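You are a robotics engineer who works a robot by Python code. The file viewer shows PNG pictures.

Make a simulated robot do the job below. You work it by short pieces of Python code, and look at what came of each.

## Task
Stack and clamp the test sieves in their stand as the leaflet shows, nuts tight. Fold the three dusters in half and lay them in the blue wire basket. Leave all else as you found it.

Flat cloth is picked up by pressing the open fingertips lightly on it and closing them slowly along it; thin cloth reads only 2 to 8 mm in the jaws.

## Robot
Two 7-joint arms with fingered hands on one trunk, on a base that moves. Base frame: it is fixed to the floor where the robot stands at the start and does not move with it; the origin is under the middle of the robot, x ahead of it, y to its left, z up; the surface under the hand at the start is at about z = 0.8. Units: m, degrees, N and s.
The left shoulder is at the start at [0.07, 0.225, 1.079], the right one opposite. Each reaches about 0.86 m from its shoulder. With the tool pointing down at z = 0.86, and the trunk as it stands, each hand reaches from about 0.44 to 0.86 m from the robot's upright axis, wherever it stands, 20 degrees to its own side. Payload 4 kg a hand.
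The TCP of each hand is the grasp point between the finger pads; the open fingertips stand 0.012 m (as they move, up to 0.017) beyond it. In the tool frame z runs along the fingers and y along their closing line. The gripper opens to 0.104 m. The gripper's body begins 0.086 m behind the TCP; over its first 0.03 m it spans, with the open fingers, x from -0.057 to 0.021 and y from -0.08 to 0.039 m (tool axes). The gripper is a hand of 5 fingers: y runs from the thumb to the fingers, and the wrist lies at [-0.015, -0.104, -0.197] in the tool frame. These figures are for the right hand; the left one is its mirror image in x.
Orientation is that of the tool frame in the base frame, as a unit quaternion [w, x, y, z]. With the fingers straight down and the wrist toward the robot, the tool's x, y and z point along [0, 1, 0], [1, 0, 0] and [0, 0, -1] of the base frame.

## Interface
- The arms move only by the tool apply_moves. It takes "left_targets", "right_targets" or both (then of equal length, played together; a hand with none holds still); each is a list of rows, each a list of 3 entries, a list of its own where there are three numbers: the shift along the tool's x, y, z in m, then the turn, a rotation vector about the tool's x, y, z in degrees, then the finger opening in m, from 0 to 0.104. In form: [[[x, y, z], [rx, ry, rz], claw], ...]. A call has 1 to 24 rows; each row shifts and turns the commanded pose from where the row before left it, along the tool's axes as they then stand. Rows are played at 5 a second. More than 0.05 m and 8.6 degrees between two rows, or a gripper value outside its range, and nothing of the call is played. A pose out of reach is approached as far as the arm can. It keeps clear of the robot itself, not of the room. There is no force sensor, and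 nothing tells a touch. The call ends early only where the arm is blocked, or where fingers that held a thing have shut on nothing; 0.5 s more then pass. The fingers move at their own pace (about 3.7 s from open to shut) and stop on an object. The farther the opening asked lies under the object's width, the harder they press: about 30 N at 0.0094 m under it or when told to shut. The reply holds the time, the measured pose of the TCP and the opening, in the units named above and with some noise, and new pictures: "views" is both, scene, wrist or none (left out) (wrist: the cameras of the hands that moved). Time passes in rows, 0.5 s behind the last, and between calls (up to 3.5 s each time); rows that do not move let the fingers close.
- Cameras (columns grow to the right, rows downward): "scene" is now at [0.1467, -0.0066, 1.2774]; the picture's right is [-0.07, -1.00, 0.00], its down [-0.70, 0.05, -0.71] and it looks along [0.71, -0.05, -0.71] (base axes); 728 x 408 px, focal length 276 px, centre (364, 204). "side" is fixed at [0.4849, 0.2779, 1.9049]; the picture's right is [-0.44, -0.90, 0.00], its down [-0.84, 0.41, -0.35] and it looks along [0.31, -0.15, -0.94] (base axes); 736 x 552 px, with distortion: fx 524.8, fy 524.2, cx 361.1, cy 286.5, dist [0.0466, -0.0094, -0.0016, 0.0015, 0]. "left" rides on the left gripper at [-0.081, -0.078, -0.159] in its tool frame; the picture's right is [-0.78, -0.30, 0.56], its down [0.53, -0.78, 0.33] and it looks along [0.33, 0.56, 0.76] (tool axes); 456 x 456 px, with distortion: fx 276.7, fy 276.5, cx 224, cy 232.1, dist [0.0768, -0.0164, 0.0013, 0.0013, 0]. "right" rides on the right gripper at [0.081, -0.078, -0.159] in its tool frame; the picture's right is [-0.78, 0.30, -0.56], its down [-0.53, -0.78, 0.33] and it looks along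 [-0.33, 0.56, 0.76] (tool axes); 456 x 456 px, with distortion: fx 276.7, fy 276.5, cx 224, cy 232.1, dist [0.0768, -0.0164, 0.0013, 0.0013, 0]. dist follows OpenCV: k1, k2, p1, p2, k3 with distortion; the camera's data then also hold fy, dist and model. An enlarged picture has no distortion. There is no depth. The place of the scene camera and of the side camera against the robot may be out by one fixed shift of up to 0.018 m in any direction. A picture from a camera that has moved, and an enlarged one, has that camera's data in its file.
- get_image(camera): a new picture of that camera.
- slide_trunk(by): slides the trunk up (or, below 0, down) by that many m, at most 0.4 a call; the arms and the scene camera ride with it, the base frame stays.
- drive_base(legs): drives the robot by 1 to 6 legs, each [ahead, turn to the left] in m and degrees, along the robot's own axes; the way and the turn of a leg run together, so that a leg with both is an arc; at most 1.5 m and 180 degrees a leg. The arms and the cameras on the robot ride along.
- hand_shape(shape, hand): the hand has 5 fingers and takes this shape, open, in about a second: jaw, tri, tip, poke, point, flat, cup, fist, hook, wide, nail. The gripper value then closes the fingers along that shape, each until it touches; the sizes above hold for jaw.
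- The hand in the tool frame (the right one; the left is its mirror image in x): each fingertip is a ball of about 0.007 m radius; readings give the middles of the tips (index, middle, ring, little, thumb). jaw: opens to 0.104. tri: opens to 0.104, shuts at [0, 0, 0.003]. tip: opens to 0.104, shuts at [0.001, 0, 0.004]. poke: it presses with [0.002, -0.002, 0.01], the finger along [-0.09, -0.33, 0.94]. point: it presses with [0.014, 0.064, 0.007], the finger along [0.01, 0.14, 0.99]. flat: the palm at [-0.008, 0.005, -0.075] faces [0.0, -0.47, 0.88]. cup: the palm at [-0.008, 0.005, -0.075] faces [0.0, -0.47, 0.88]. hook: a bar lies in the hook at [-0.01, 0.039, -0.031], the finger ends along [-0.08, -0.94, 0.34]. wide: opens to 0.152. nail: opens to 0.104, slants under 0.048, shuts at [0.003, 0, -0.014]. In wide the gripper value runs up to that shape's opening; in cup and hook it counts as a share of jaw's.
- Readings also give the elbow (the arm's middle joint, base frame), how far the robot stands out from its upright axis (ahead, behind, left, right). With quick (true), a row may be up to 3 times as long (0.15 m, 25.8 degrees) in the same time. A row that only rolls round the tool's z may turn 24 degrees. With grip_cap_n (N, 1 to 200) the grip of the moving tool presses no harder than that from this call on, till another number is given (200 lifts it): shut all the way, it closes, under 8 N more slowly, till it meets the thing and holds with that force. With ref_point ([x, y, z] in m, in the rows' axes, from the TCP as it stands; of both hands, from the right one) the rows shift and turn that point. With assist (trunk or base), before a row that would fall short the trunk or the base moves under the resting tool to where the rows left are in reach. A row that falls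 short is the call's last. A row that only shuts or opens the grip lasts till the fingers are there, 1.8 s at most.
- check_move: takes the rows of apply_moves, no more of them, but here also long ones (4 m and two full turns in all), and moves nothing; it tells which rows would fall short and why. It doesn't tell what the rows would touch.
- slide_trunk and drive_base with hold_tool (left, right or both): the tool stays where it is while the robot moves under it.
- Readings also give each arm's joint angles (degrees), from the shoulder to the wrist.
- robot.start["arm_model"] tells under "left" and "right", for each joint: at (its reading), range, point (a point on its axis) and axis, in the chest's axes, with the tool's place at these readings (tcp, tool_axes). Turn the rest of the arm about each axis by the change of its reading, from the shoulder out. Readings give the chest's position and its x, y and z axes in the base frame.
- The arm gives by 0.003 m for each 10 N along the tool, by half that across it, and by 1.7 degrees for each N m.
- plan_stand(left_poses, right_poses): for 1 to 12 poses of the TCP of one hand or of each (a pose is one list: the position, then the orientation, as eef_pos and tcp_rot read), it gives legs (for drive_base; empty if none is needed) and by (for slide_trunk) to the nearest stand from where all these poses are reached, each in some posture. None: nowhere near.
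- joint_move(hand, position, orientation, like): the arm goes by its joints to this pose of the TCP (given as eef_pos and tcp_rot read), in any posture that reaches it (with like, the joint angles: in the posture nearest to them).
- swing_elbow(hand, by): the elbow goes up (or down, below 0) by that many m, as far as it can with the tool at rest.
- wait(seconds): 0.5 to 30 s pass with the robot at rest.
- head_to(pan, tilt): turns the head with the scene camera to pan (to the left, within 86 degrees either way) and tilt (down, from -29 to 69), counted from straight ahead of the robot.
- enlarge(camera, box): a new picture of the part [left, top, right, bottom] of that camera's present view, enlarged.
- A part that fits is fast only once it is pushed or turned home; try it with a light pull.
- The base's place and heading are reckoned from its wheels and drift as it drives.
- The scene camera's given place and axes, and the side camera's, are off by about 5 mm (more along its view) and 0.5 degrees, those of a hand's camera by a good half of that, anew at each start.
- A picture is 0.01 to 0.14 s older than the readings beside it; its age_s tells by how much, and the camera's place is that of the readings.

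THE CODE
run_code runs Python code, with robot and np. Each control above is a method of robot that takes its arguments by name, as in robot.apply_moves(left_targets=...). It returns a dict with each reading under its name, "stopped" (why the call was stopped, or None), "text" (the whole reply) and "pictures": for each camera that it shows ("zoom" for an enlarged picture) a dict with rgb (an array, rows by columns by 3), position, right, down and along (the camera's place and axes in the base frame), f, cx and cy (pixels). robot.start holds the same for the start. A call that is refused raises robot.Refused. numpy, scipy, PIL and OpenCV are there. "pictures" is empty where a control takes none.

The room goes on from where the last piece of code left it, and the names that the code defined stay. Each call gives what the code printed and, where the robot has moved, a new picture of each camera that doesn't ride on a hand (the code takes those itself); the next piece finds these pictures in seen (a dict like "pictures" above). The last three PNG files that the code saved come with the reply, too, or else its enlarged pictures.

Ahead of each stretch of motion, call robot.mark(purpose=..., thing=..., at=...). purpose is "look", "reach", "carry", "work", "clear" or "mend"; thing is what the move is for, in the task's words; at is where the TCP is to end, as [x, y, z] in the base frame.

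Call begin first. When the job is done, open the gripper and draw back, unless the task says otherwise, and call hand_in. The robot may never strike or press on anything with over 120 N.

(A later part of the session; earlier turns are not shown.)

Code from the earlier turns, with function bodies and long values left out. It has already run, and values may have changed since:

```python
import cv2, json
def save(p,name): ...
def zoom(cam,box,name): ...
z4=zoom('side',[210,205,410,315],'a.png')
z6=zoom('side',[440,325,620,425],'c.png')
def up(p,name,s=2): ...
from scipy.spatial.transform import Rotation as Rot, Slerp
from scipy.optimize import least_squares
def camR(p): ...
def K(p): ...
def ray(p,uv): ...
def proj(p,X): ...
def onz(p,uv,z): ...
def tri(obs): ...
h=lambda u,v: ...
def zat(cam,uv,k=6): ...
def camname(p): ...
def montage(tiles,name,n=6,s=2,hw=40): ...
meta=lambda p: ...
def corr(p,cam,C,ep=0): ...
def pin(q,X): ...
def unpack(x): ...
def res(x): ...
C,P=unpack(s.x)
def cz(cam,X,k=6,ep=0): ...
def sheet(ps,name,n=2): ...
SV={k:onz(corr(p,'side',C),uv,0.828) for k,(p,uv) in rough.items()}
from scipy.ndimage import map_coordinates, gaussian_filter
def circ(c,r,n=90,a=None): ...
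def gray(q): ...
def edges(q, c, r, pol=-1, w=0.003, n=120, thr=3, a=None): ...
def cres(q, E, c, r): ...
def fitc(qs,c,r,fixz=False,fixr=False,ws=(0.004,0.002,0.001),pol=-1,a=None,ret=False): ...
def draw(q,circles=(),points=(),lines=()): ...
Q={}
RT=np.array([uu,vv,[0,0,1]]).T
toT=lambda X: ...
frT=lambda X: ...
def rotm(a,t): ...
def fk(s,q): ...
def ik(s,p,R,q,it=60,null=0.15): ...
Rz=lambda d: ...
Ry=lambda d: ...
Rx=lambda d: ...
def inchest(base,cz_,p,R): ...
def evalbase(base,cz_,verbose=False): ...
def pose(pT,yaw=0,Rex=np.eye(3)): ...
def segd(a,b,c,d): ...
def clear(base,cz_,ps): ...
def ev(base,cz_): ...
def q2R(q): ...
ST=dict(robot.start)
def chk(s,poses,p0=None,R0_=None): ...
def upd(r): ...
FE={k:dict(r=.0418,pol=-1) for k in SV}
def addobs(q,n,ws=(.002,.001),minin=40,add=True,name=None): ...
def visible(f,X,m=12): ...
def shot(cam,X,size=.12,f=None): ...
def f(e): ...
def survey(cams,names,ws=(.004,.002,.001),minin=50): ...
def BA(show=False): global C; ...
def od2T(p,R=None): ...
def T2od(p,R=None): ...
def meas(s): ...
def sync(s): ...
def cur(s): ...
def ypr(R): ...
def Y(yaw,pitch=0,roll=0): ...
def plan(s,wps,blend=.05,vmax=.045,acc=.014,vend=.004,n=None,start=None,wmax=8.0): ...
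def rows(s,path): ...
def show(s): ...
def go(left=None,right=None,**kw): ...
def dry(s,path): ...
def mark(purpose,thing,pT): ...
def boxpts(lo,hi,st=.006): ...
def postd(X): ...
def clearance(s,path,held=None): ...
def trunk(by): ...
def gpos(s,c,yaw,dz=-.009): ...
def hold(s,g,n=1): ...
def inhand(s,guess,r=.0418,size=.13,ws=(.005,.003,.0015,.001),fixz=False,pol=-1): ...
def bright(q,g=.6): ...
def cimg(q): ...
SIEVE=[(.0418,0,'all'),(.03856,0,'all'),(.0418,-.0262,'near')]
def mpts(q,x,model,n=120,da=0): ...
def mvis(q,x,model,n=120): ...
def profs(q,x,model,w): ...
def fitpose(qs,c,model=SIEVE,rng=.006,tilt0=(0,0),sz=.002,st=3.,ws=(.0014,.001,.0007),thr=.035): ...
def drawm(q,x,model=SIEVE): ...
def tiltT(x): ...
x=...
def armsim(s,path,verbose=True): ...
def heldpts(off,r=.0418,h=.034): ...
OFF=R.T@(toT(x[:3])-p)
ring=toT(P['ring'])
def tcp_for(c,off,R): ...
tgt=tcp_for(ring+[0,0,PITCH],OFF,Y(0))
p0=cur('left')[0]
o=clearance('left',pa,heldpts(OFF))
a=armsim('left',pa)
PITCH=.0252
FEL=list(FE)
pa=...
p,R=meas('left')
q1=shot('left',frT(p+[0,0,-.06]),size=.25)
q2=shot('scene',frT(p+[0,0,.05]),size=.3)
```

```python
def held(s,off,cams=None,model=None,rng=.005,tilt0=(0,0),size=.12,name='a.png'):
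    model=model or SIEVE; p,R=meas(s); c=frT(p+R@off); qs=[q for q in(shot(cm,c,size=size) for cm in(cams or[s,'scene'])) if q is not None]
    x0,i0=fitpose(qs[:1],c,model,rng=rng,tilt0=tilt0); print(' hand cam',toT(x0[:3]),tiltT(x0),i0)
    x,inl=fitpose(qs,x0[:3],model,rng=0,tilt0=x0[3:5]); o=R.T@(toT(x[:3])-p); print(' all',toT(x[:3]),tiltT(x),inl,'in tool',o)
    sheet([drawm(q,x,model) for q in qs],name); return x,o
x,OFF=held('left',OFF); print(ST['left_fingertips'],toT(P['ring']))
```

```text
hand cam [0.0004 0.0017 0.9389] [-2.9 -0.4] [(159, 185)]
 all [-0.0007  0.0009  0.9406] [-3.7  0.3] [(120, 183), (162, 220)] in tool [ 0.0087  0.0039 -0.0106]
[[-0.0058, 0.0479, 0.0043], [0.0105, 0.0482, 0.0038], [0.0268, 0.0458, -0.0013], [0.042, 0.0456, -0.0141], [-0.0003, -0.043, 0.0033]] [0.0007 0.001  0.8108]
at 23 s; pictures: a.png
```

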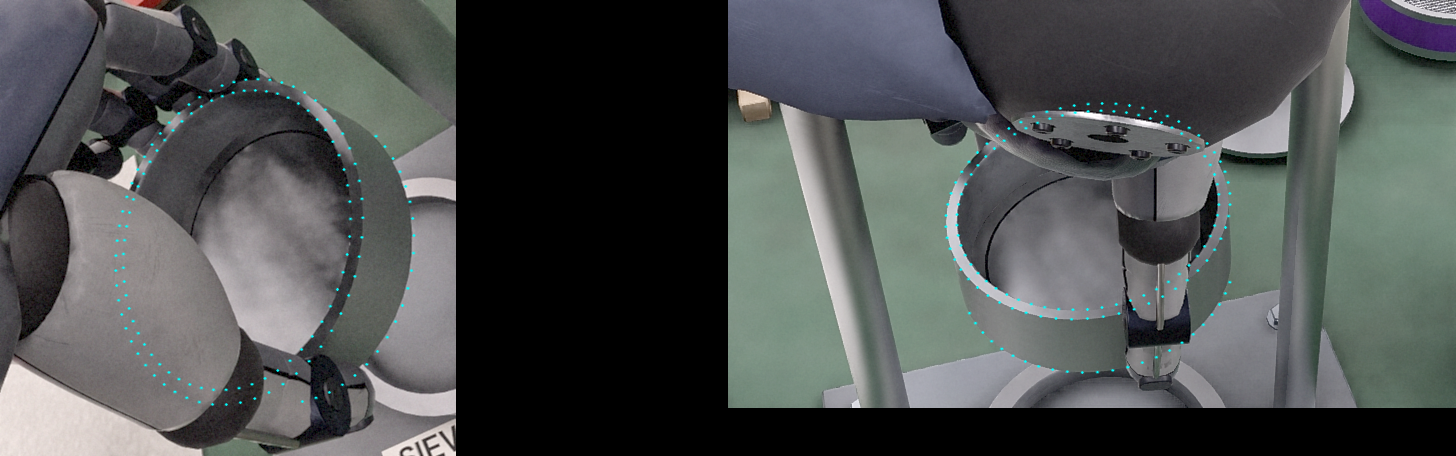

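```python
def objmove(s,cT,tilt,target,dyaw=0):
    """commanded pose that takes the held thing (seen at cT, tilt in table axes) level to target"""
    Rc=Rz(dyaw)@Rot.from_rotvec(-np.radians([tilt[0],tilt[1],0])).as_matrix(); p,R=cur(s)
    return np.array(target)+Rc@(p-cT),Rc@R
ring=toT(P['ring'])
p1,R1=objmove('left',np.array([-.0002,.0013,.940]),(-3.2,0),ring+[0,0,PITCH+.014])
pa=plan('left',[(p1,R1)],vmax=.025); clearance('left',pa); armsim('left',pa)
go(left=pa)
x,OFF=held('left',OFF,name='a.png')
RINGM=[(.03856,0,'all'),(.04625,0,'all')]
qs=[shot(c,P['ring'],size=.13) for c in('left','scene')]
for q in qs:
    xr,i=fitpose([q],P['ring'],RINGM,rng=0,sz=1e-5,st=.01); print(toT(xr[:3]),i)
sheet([drawm(q,xr,RINGM) for q in qs],'b.png')
```

```text
clear hand/wrist/load mm [  11.   33. 9000.] at rows [0 0 0]
forearm clear mm 20.0 row 4 joint margin 17.0 err 0.0 lowest elbow 1.103 end q [  95.   12. -102.  113.   57.  -95.  113.] elbow [-0.011  0.285  1.103]
left at [-0.0037 -0.0072  0.8394] [0.1 0.2 3. ] off mm [-0.7 -0.7 -0.2] w 0.085 elbow [-0.011  0.285  1.104] q [95.1, 12.0, -102.3, 112.9, 57.5, -95.1, 113.5] chest 1.079
 hand cam [0.0009 0.0018 0.8493] [-0.1  0.2] [(181, 203)]
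 all [0.0004 0.0013 0.8505] [0.1 0.7] [(162, 198), (78, 139)] in tool [ 0.0091  0.004  -0.0106]
[0.0009 0.0019 0.8108] [(105, 139)]
[0.001  0.001  0.8108] [(118, 162)]
at 25 s; pictures: scene, side, a.png, b.png
```

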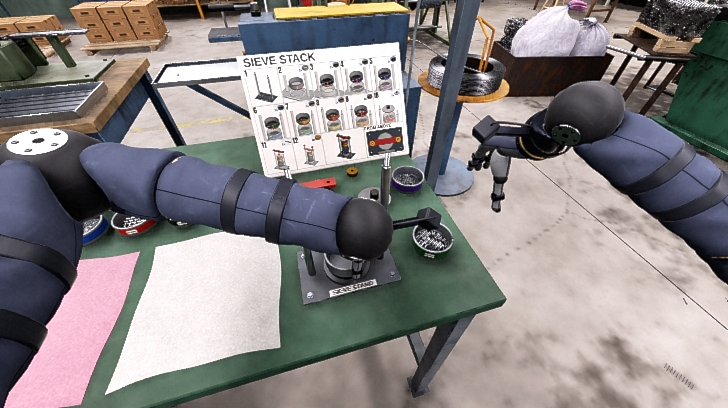

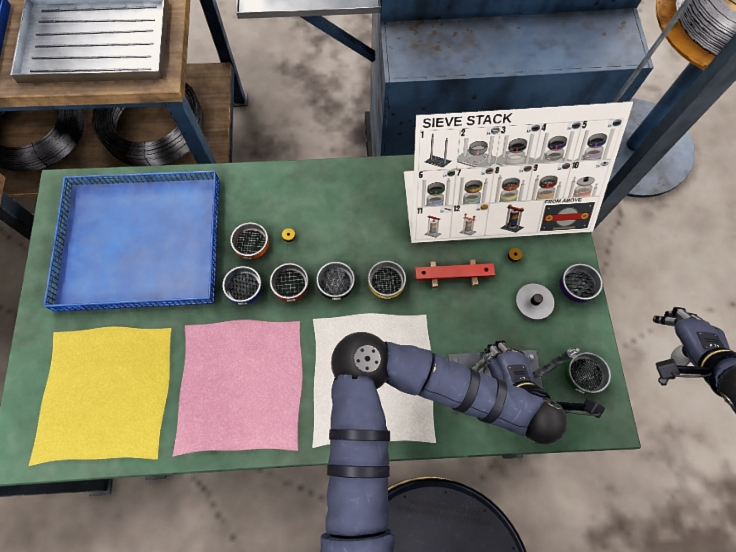

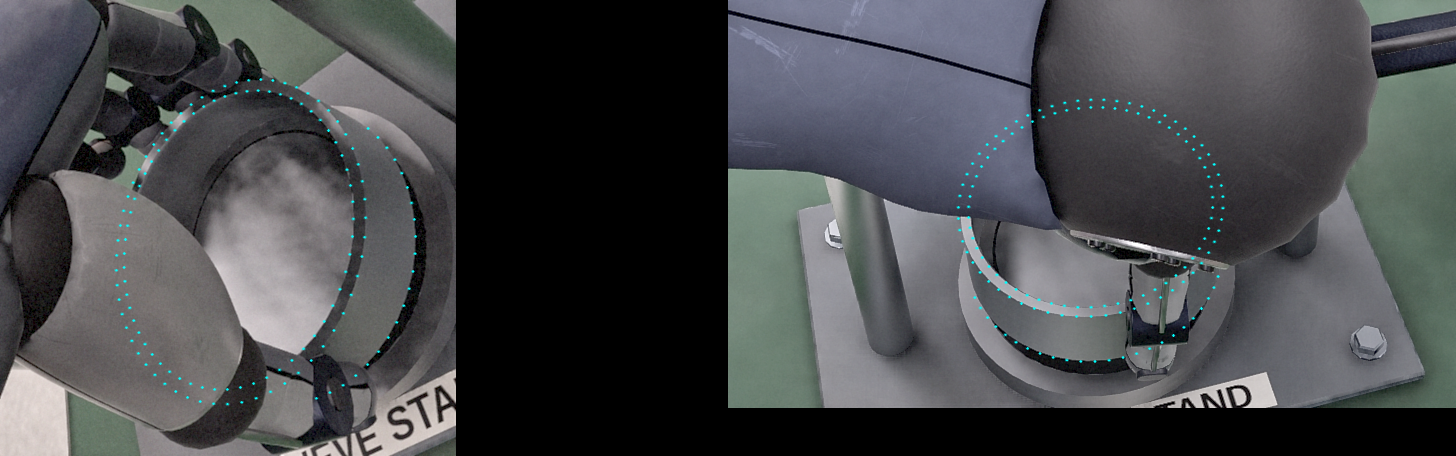

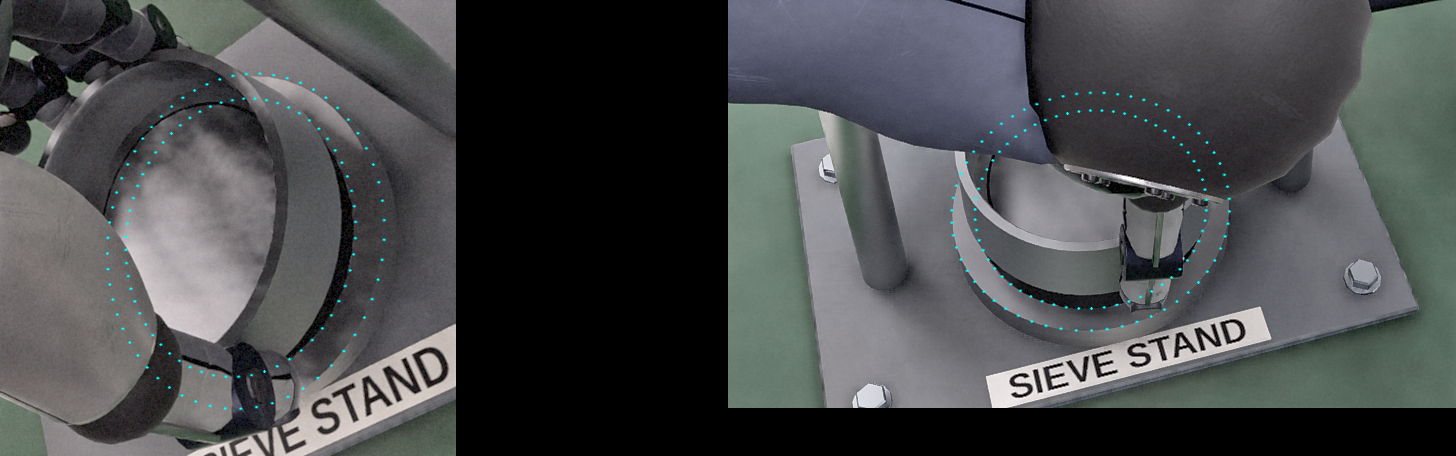

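```python
p,R=cur('left'); pa=plan('left',[(p+[.0003,0,-.0152],None)],vmax=.005,vend=.002)
go(left=pa); x,o=held('left',OFF,rng=.002)
```

```text
left at [-0.0027 -0.0076  0.8253] [0.2 0.1 3. ] off mm [ 0.  -1.1  0.9] w 0.0832 elbow [-0.011  0.284  1.095] q [93.6, 11.7, -103.6, 112.3, 55.7, -94.4, 114.0] chest 1.079
 hand cam [0.002  0.0011 0.835 ] [-0.2 -0.2] [(156, 198)]
 all [0.0011 0.0004 0.8368] [0.2 0.5] [(137, 185), (81, 145)] in tool [ 0.0087  0.0038 -0.011 ]
at 26 s; pictures: scene, side, a.png
```

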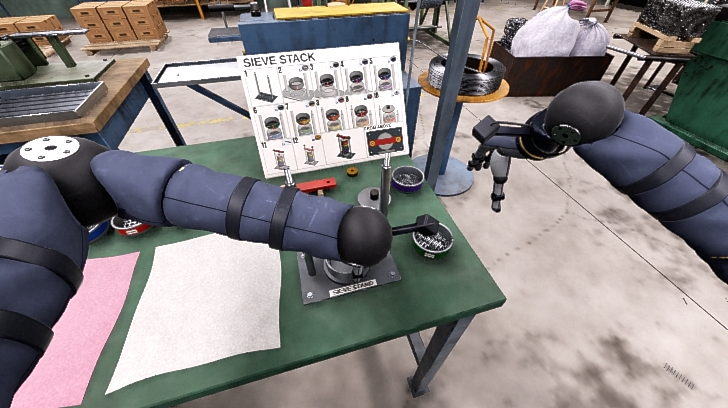

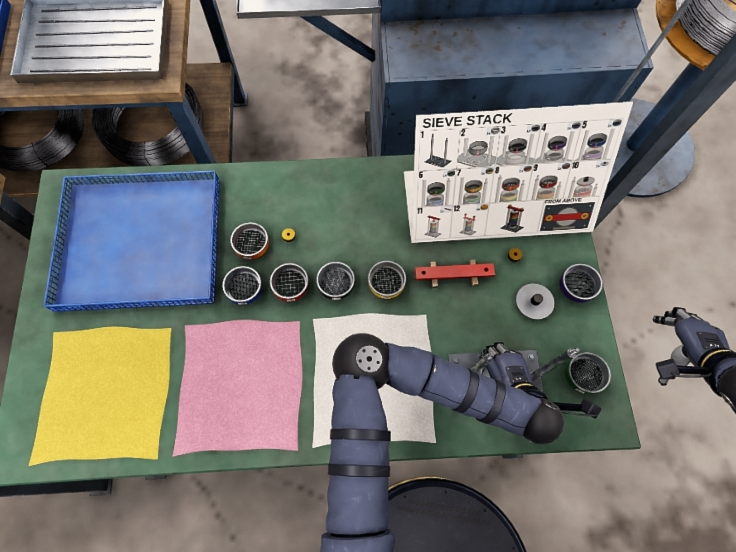

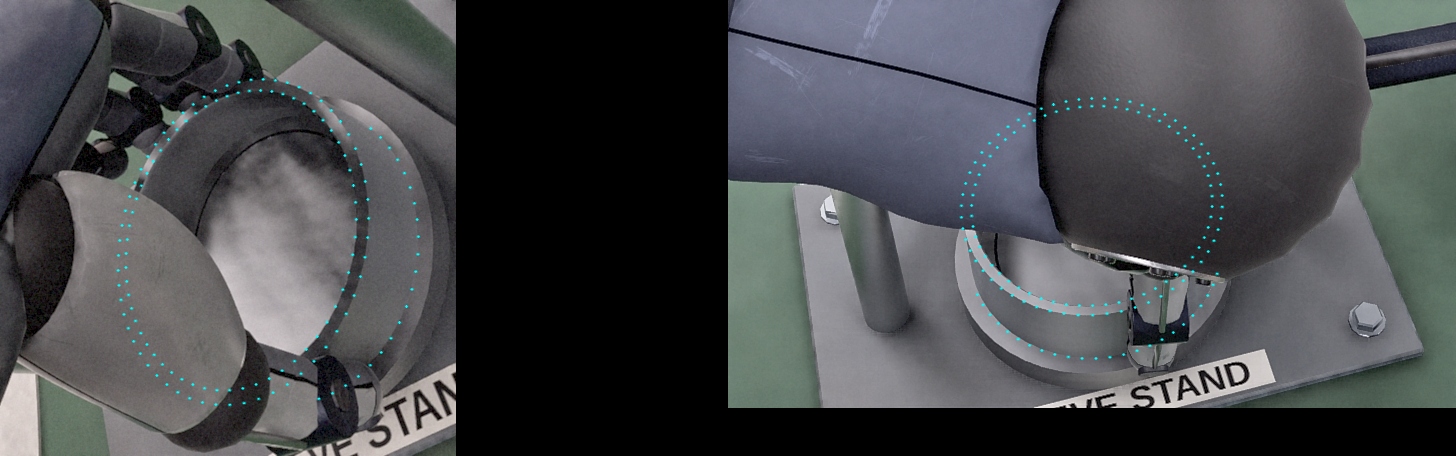

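```python
LAB={}
for k,z,uv in[('orange',z4,(136,267)),('blue',z4,(118,435)),('red',z4,(296,423)),('black',z4,(464,417)),('yellow',z4,(647,412)),('green',z6,(571,339))]:
    d=toT(onz(corr(z,'side',C),uv,.817))-toT(P[k]); LAB[k]=(np.degrees(np.arctan2(-d[1],-d[0]))); print(k,round(LAB[k]),np.hypot(*d[:2]).round(4))
def gpos(s,c,yaw): return np.array(c)-Y(yaw)@[.0065 if s=='left' else -.0065,.003,-.0105]
def out_wps(s,zc=1.0):
    p,R=cur(s); z=max(zc,p[2]+.035)
    return [([p[0],p[1],z-.015],R,None,.035),([.08,p[1],z+.005],0),([.15,p[1]+(.015 if s=='left' else -.015),z+.005],0)]
def release(s,g=.100):
    p,R=cur(s); mark('clear','sieve',p+[0,0,.1]); return go(**{s:hold(s,g,1)})
def pickpath(s,k,yaw,g=.098,pre=[]):
    gp=gpos(s,toT(P[k]),yaw); wps=pre+[(gp+[0,0,.075],yaw,g),(gp,yaw,g,.022)]
    return gp,plan(s,wps,blend=[.03]*(len(wps)-2)+[.035])
release('left'); print(ST['left_fingertips'])
yaw=float(np.clip(LAB['black'],-15,15)); gp,pa=pickpath('left','black',yaw,pre=out_wps('left'))
o=clearance('left',pa); a=armsim('left',pa)
assert o[:,:2].min()>.006 and a[:,0].min()>.01
mark('reach','black sieve',gp); go(left=pa+[(gp,Y(yaw),.070)]*2)
x,OFF=held('left',np.array([.008,.003,-.0105]))
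```

```text
orange -8 0.0415
blue 0 0.0417
red 3 0.0417
black 0 0.0416
yellow -6 0.041
green -33 0.0421
left at [-0.0036 -0.0075  0.8241] [0.1 0.2 3. ] off mm [-0.9 -1.  -0.3] w 0.0988 elbow [-0.011  0.283  1.094] q [93.5, 11.6, -103.6, 112.4, 55.6, -94.4, 114.1] chest 1.079
[[-0.0058, 0.0568, 0.0022], [0.0113, 0.0569, 0.0041], [0.0285, 0.0578, 0.0001], [0.0429, 0.0551, -0.0183], [-0.0008, -0.0574, 0.0027]]
clear hand/wrist/load mm [  12.   37. 9000.] at rows [6 0 0]
forearm clear mm 20.0 row 0 joint margin 13.0 err 0.0 lowest elbow 1.07 end q [ 88.  60. -98.  92.  58. -56.  56.] elbow [-0.106  0.537  1.07 ]
left at [0.231  0.3238 0.8182] [ 0.  -0.1  0.1] off mm [-1.1 -0.3 -0.8] w 0.0848 elbow [-0.105  0.536  1.079] q [90.9, 59.7, -102.6, 92.2, 58.8, -54.4, 57.4] chest 1.0801
 hand cam [0.235  0.3317 0.829 ] [-0.1 -0.1] [(158, 183)]
 all [0.2351 0.3318 0.8289] [-0.3  0.1] [(157, 187), (186, 238)] in tool [ 0.008   0.0041 -0.0107]
at 33 s; pictures: scene, side, a.png
```

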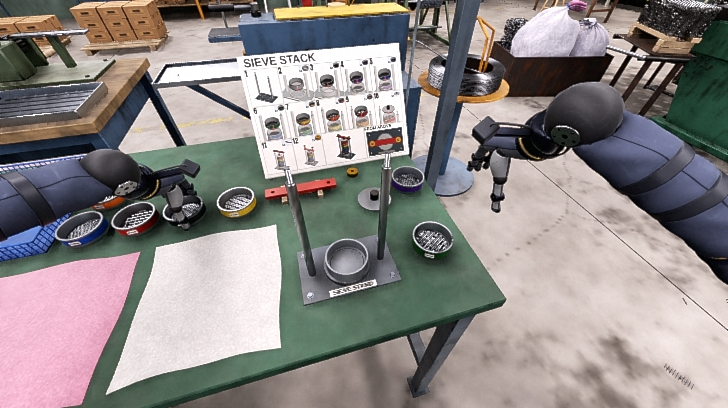

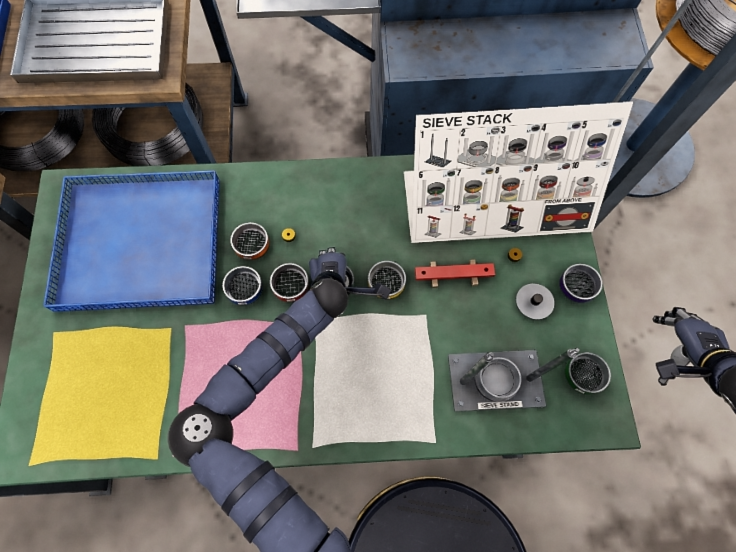

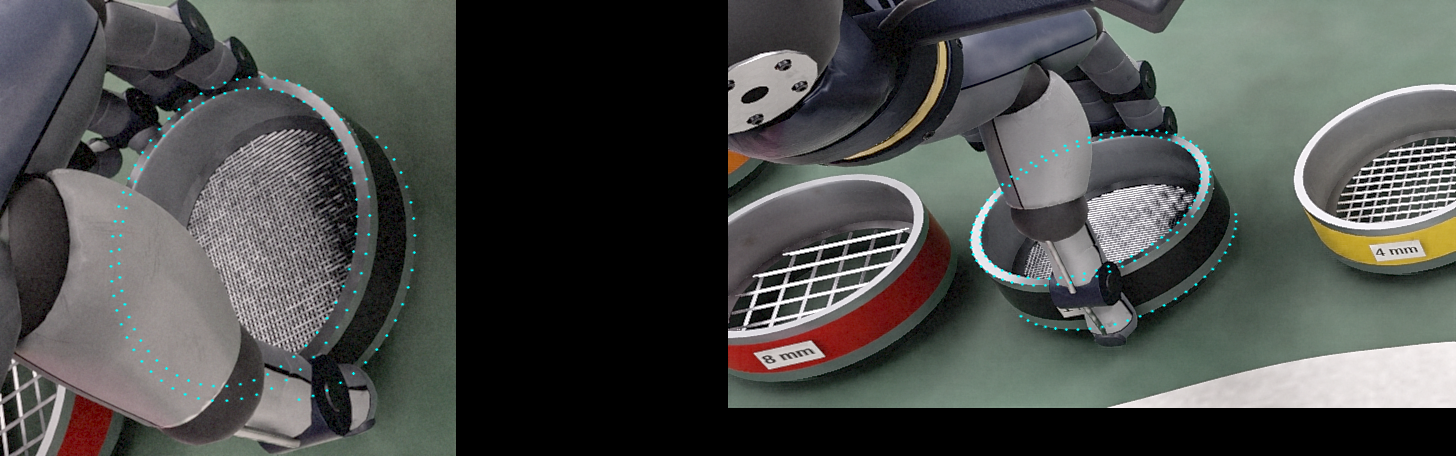

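```python
def stacktop(z,cams=('scene','side'),name='b.png'):
    c=np.r_[P['ring'][:2],z]; qs=[q for q in(shot(cm,c,size=.13) for cm in cams) if q is not None]
    x,inl=fitpose(qs,c,SIEVE[:2],rng=.002,sz=.005); print('top',toT(x[:3]),tiltT(x),inl)
    sheet([drawm(q,x,SIEVE[:2]) for q in qs],name); return toT(x[:3])
TOP=stacktop(.836); FEL.remove('black')
def carrypath(s,off,top,roll=0,zc=1.0,above=.022,lift=.08):
    p0=cur(s)[0]; R=Y(0,0,roll); t=tcp_for(top+[0,0,PITCH+above],off,R); z=max(zc,t[2]+.02); sg=1 if s=='left' else -1
    return t,plan(s,[(p0+[0,0,lift],None),([.15,t[1]+.012*sg,z+.008],R),([.08,t[1],z+.008],R),([t[0],t[1],z-.005],R,None,.03),(t,R,None,.03)],blend=[.05,.04,.03,.03])
t,pa=carrypath('left',OFF,TOP,roll=1.5); o=clearance('left',pa,heldpts(OFF)); a=armsim('left',pa)
assert o.min()>.006 and a[:,0].min()>.01
mark('carry','black sieve',t-[0,0,.022]); go(left=pa)
x,OFF=held('left',OFF,tilt0=(0,0))
def topseen(s,top,cams=None):
    for cm in(cams or[s,'scene']):
        q=shot(cm,frT(top),size=.13)
        if q is None: continue
        xr,i=fitpose([q],frT(top),SIEVE[:2],rng=0,sz=1e-5,st=.01); print(' top in',cm,toT(xr[:3]),i)
topseen('left',TOP)
```

```text
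top [0.0002 0.0007 0.8349] [0.4 0.6] [(237, 240), (192, 220)]
clear hand/wrist/load mm [12. 35. 19.] at rows [14 17 15]
forearm clear mm 30.0 row 19 joint margin 16.0 err 0.0 lowest elbow 1.084 end q [ 100.   13. -102.  114.   62.  -94.  114.] elbow [-0.015  0.292  1.134]
left at [-0.0046 -0.0071  0.87  ] [0.2 0.2 1.4] off mm [-0.7 -0.1 -1.2] w 0.0846 elbow [-0.014  0.292  1.132] q [99.9, 13.0, -101.4, 114.5, 61.8, -93.8, 114.2] chest 1.0798
 hand cam [-0.0007  0.0004  0.8806] [ 1.  -0.1] [(171, 203)]
 all [-0.0017 -0.0003  0.8826] [0.9 0.8] [(140, 197), (130, 163)] in tool [ 0.0071  0.0029 -0.0124]
 top in left [-0.0001  0.0013  0.8349] [(126, 164)]
 top in scene [0.0007 0.0006 0.8349] [(130, 162)]
at 38 s; pictures: scene, side, b.png, a.png
```

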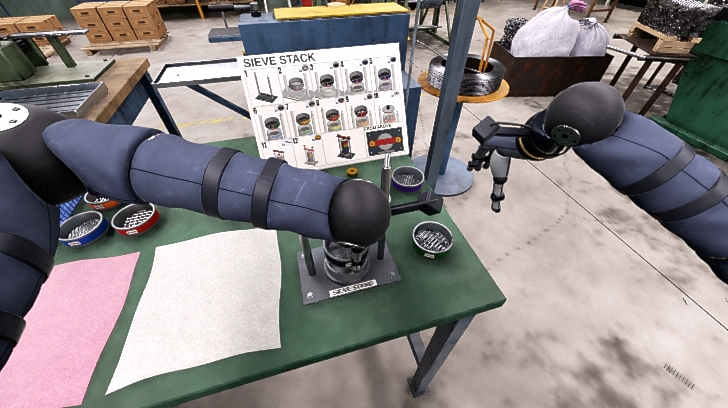

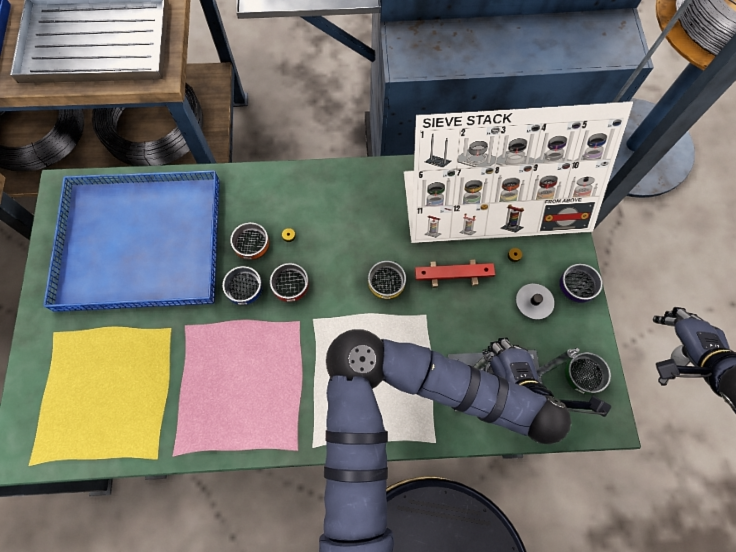

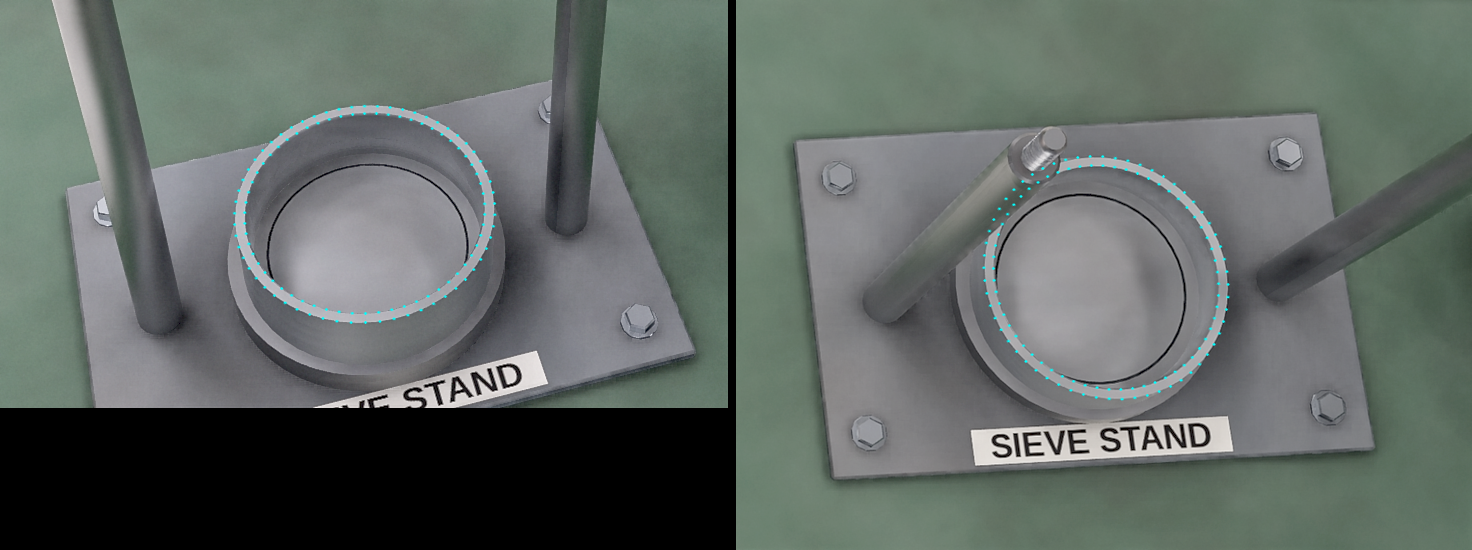

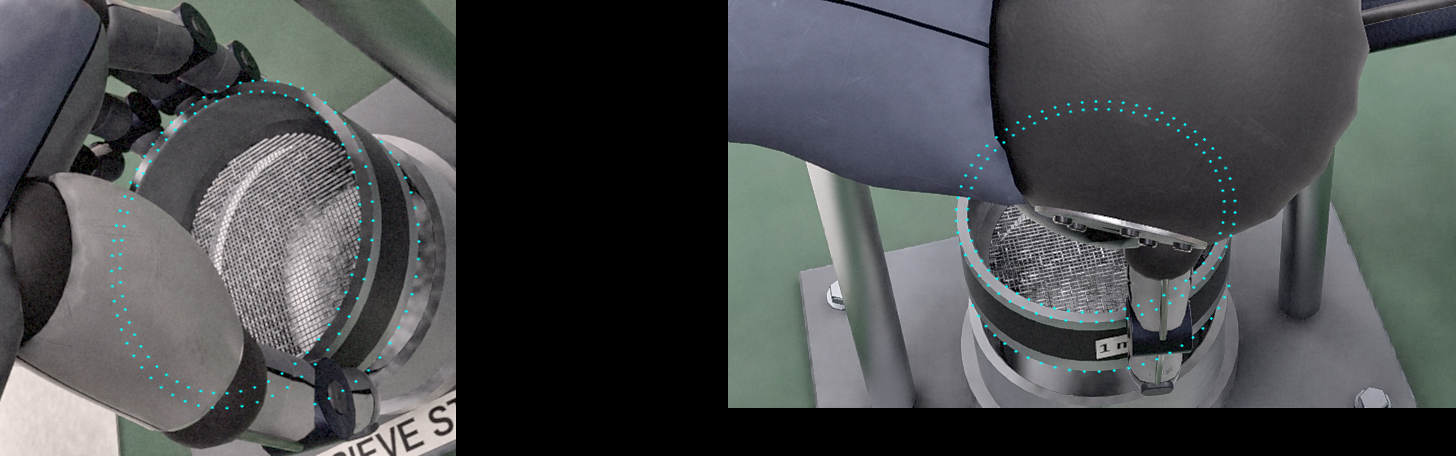

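```python
def seat(s,cT,tilt,top,press=.0012,pitch=None):
    p1,R1=objmove(s,np.array(cT),tilt,np.array(top)+[0,0,(pitch or PITCH)-press])
    pa=plan(s,[(p1+[0,0,.0125],R1,None,.008),(p1,R1,None,.005)],blend=.002,vend=.002); go(**{s:pa})
seat('left',[-.001,.0001,.8813],(1.0,.2),[.0001,.001,.835])
x,o=held('left',OFF,rng=.002)
```

```text
left at [-0.0036 -0.0064  0.8494] [ 0.2 -0.1  0.8] off mm [-0.8 -0.1  0.4] w 0.0844 elbow [-0.013  0.292  1.123] q [98.7, 12.9, -104.0, 114.7, 59.1, -91.9, 116.1] chest 1.0786
 hand cam [-0.0001  0.0015  0.8609] [0.3 0.4] [(152, 200)]
 all [-0.0008  0.001   0.862 ] [0.2 0.7] [(136, 191), (84, 142)] in tool [ 0.0076  0.0029 -0.0125]
at 39 s; pictures: scene, side, a.png
```

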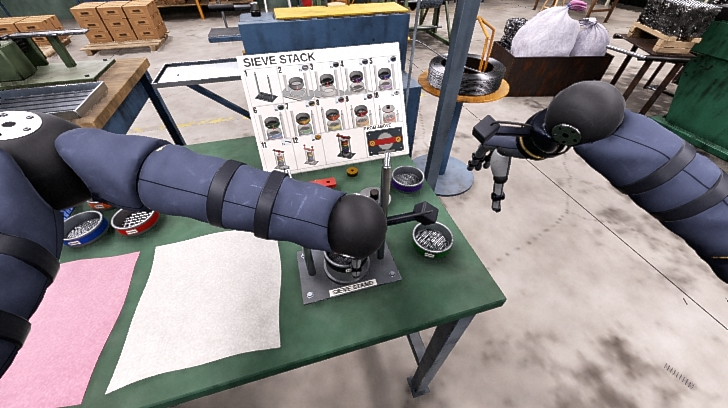

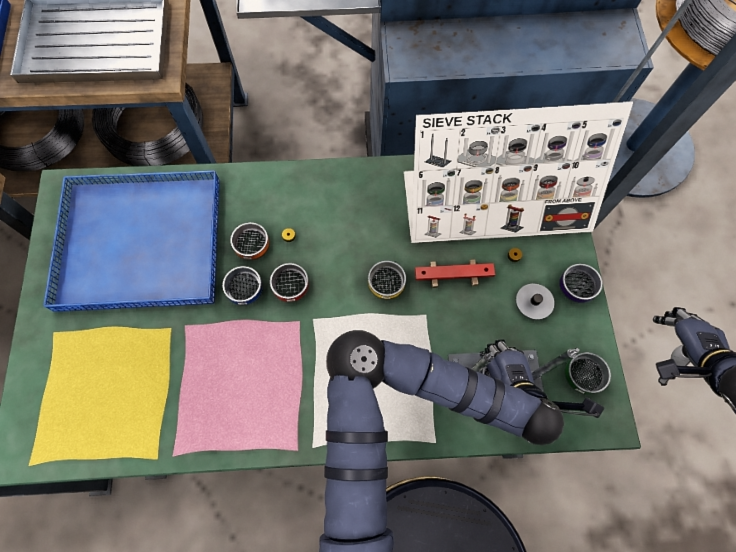

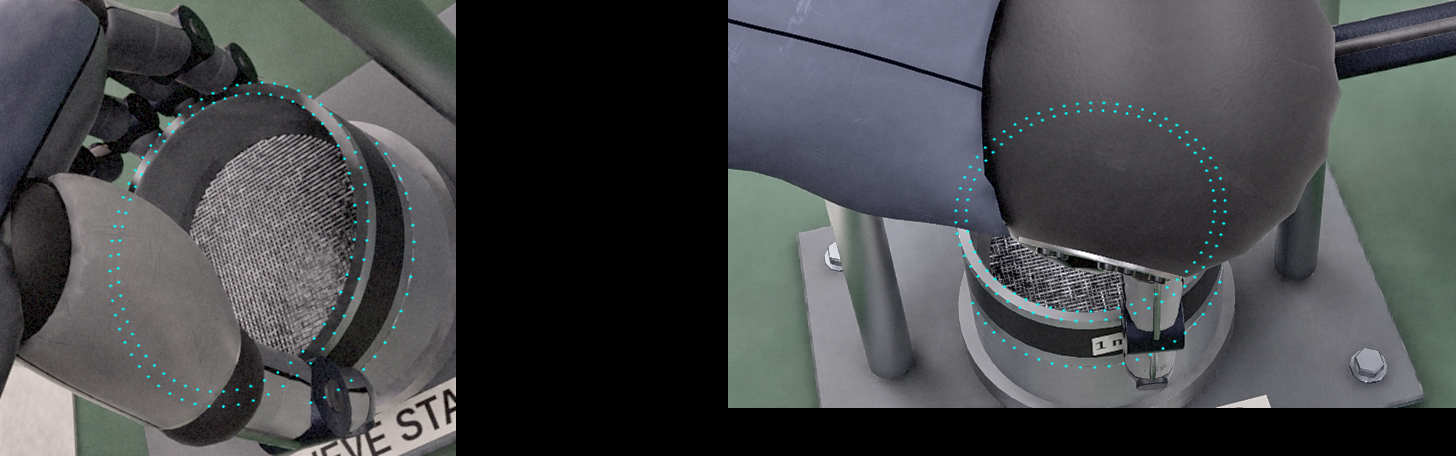

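```python
q1=shot('side',frT([.2,.6,.82]),size=.12); q2=qs_blue=None
qb=shot('scene',frT([.22,.6,.82]),size=.12)
ln=[(frT([.19,.595,.84]),frT([.35,.595,.84])),(frT([.19,.595,.84]),frT([.19,.75,.84])),(frT([.19,.595,.84]),frT([.19,.595,.796]))]
sheet([draw(q1,lines=ln),draw(qb,lines=ln)],'a.png')
```

```text
at 39 s; pictures: a.png
```

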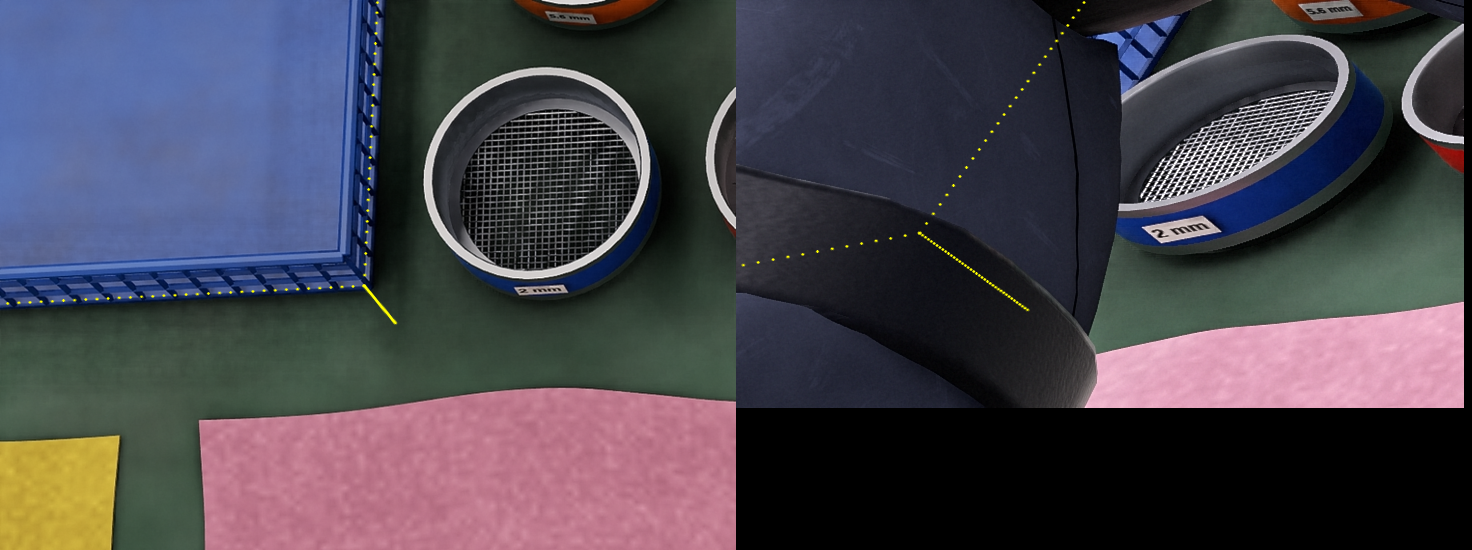

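```python
release('left')
gl,pl=pickpath('left','blue',2.,g=.097,pre=out_wps('left'))
gr,pr=pickpath('right','purple',0.,g=.100)
for s,pa in(('left',pl),('right',pr)):
    o=clearance(s,pa); a=armsim(s,pa); assert o[:,:2].min()>.006 and a[:,0].min()>.01
n=len(pl); pr=hold('right',.104,n-len(pr))+pr if n>len(pr) else pr
mark('reach','purple sieve and blue sieve',gr)
go(left=pl,right=pr)
sheet([bright(shot('left',P['blue'],size=.17),.7),bright(shot('right',P['purple'],size=.17),.7)],'a.png')
TOP=stacktop(.860)
```

```text
left at [-0.0034 -0.0063  0.849 ] [ 0.2 -0.2  0.7] off mm [-0.7 -0.   0. ] w 0.0949 elbow [-0.013  0.291  1.123] q [98.7, 12.9, -104.1, 114.7, 59.1, -91.9, 116.1] chest 1.0786
clear hand/wrist/load mm [  10.   32. 9000.] at rows [5 0 0]
forearm clear mm 29.0 row 0 joint margin 18.0 err 0.0 lowest elbow 1.076 end q [  91.   75. -103.   76.   80.  -43.   22.] elbow [-0.174  0.59   1.076]
clear hand/wrist/load mm [ 136.   46. 9000.] at rows [3 3 0]
forearm clear mm 114.0 row 9 joint margin 18.0 err 0.0 lowest elbow 0.962 end q [  65.   28.  -58.   74. -133.   68. -154.] elbow [-0.191 -0.329  0.962]
left at [0.2305 0.5305 0.8172] [ 2.   0.2 -0.1] off mm [-1.4  0.5 -1.8] w 0.0976 elbow [-0.175  0.59   1.076] q [90.2, 75.1, -102.2, 76.4, 80.1, -43.2, 21.4] chest 1.0798
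right at [ 0.1986 -0.2025  0.8182] [ 0.2 -0.1 -0.2] off mm [ 0.3 -0.3 -0.9] w 0.0967 elbow [-0.191 -0.329  0.963] q [65.0, 27.9, -57.8, 73.6, -133.1, 67.7, -153.8] chest 1.0798
top [0.0002 0.0013 0.8601] [0.5 0.7] [(228, 237), (207, 226)]
at 45 s; pictures: scene, side, a.png, b.png
```

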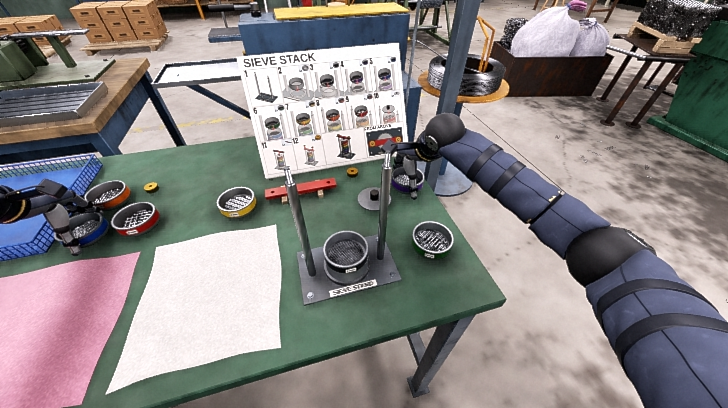

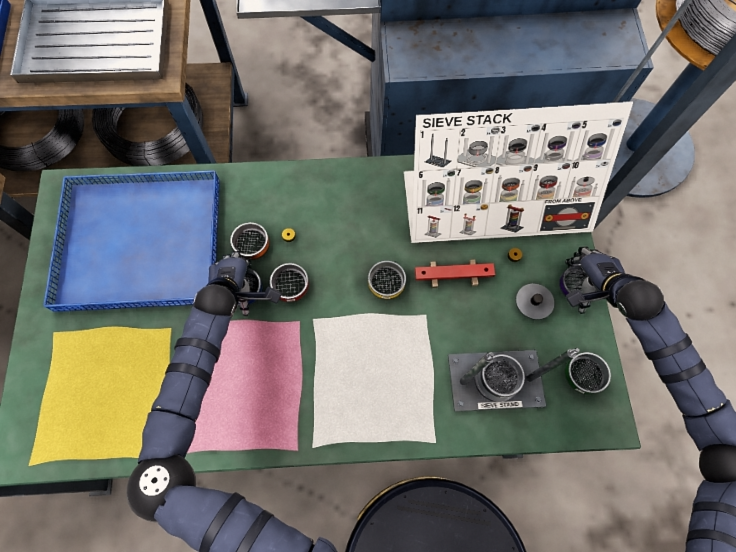

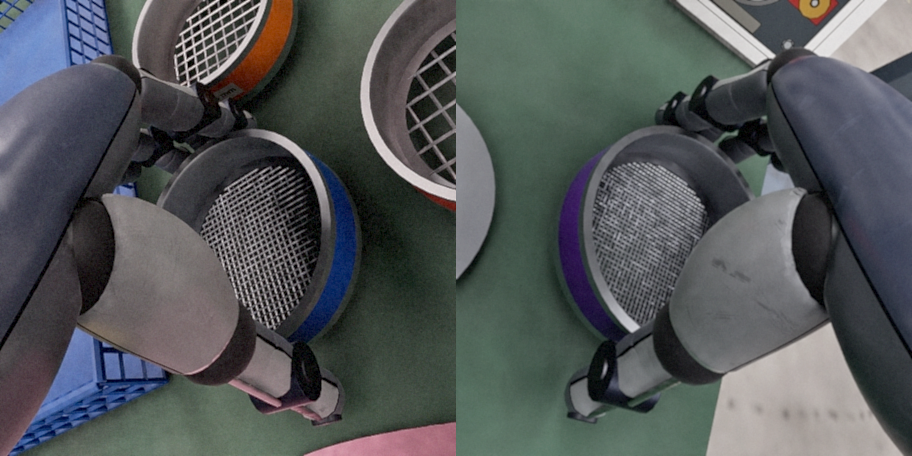

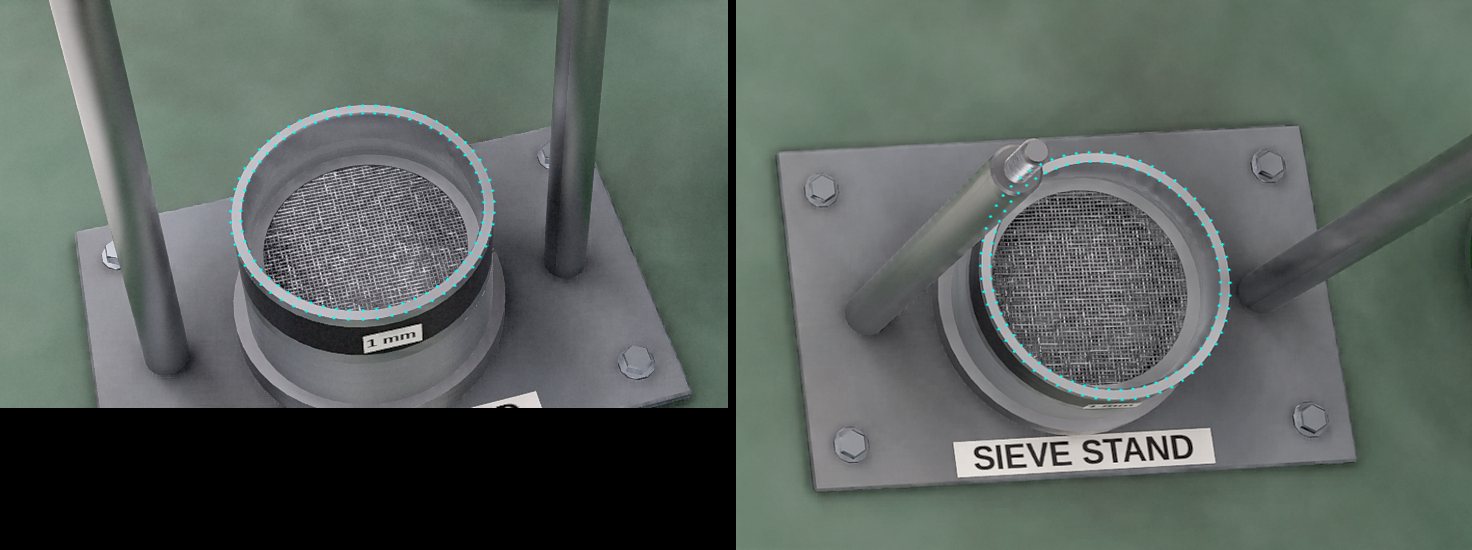

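```python
go(left=hold('left',.07,2),right=hold('right',.07,2),grip_cap_n=15); FEL.remove('purple'); FEL.remove('blue')
xl,OFFL=held('left',np.array([.008,.003,-.0115]),name='c.png'); x,OFF=held('right',np.array([-.008,.003,-.0105]))
t,pa=carrypath('right',OFF,TOP,roll=-.7); o=clearance('right',pa,heldpts(OFF)); a=armsim('right',pa); dry('right',pa)
for (p,R,g),b,c in zip(pa,o,a): print(p,(b*1000).round(),(c[0]*1000).round())
```

```text
left at [0.2304 0.5306 0.8173] [ 2.   0.2 -0.1] off mm [-1.5  0.6 -1.7] w 0.0779 elbow [-0.175  0.59   1.076] q [90.3, 75.1, -102.1, 76.4, 80.1, -43.3, 21.4] chest 1.0798
right at [ 0.1985 -0.2026  0.8183] [ 0.  -0.1 -0.2] off mm [ 0.1 -0.4 -0.8] w 0.0778 elbow [-0.191 -0.329  0.963] q [65.1, 27.9, -57.8, 73.6, -133.1, 67.8, -153.8] chest 1.0798
 hand cam [0.2338 0.5377 0.8289] [-0. -0.] [(158, 183)]
 all [0.2336 0.5377 0.8291] [-0.2  0.1] [(157, 189), (166, 220)] in tool [ 0.0069  0.0034 -0.0118]
 hand cam [ 0.2027 -0.2094  0.8294] [ 0.2 -0.3] [(138, 168)]
 all [ 0.2028 -0.2094  0.8293] [ 0.6 -0.2] [(139, 165), (182, 224)] in tool [-0.0068  0.0043 -0.011 ]
clear hand/wrist/load mm [13. 34. 19.] at rows [11 14 12]
forearm clear mm 40.0 row 6 joint margin 1.0 err 0.0 lowest elbow 0.968 end q [  68.   19.  -66.  121. -139.  106. -111.] elbow [-0.159 -0.284  0.968]
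right 16 rows: every row is in reach
[ 0.1984 -0.2022  0.8341] [155.  76. 197.] 114.0
[ 0.1984 -0.2021  0.8631] [155.  76. 197.] 114.0
[ 0.1946 -0.1868  0.9012] [142.  69. 186.] 104.0
[ 0.186  -0.1513  0.9271] [115.  66. 161.] 79.0
[ 0.1765 -0.1128  0.9482] [ 93.  67. 139.] 58.0
[ 0.1671 -0.0742  0.9694] [ 82.  67. 123.] 45.0
[ 0.1577 -0.0357  0.9906] [ 74.  70. 116.] 40.0
[ 0.1326 -0.0037  1.0065] [ 65.  73. 101.] 42.0
[0.0923 0.0054 1.0076] [31. 61. 70.] 51.0
[0.0615 0.0078 1.005 ] [13. 55. 46.] 59.0
[0.0319 0.0079 1.0006] [13. 55. 28.] 69.0
[0.0045 0.0079 0.9899] [13. 57. 20.] 78.0
[-0.0041  0.0079  0.9621] [13. 46. 19.] 74.0
[-0.0041  0.0079  0.9321] [13. 36. 19.] 66.0
[-0.0041  0.0079  0.9073] [13. 34. 19.] 62.0
[-0.0041  0.0079  0.8963] [13. 34. 19.] 61.0
at 47 s; pictures: scene, side, c.png, a.png
```

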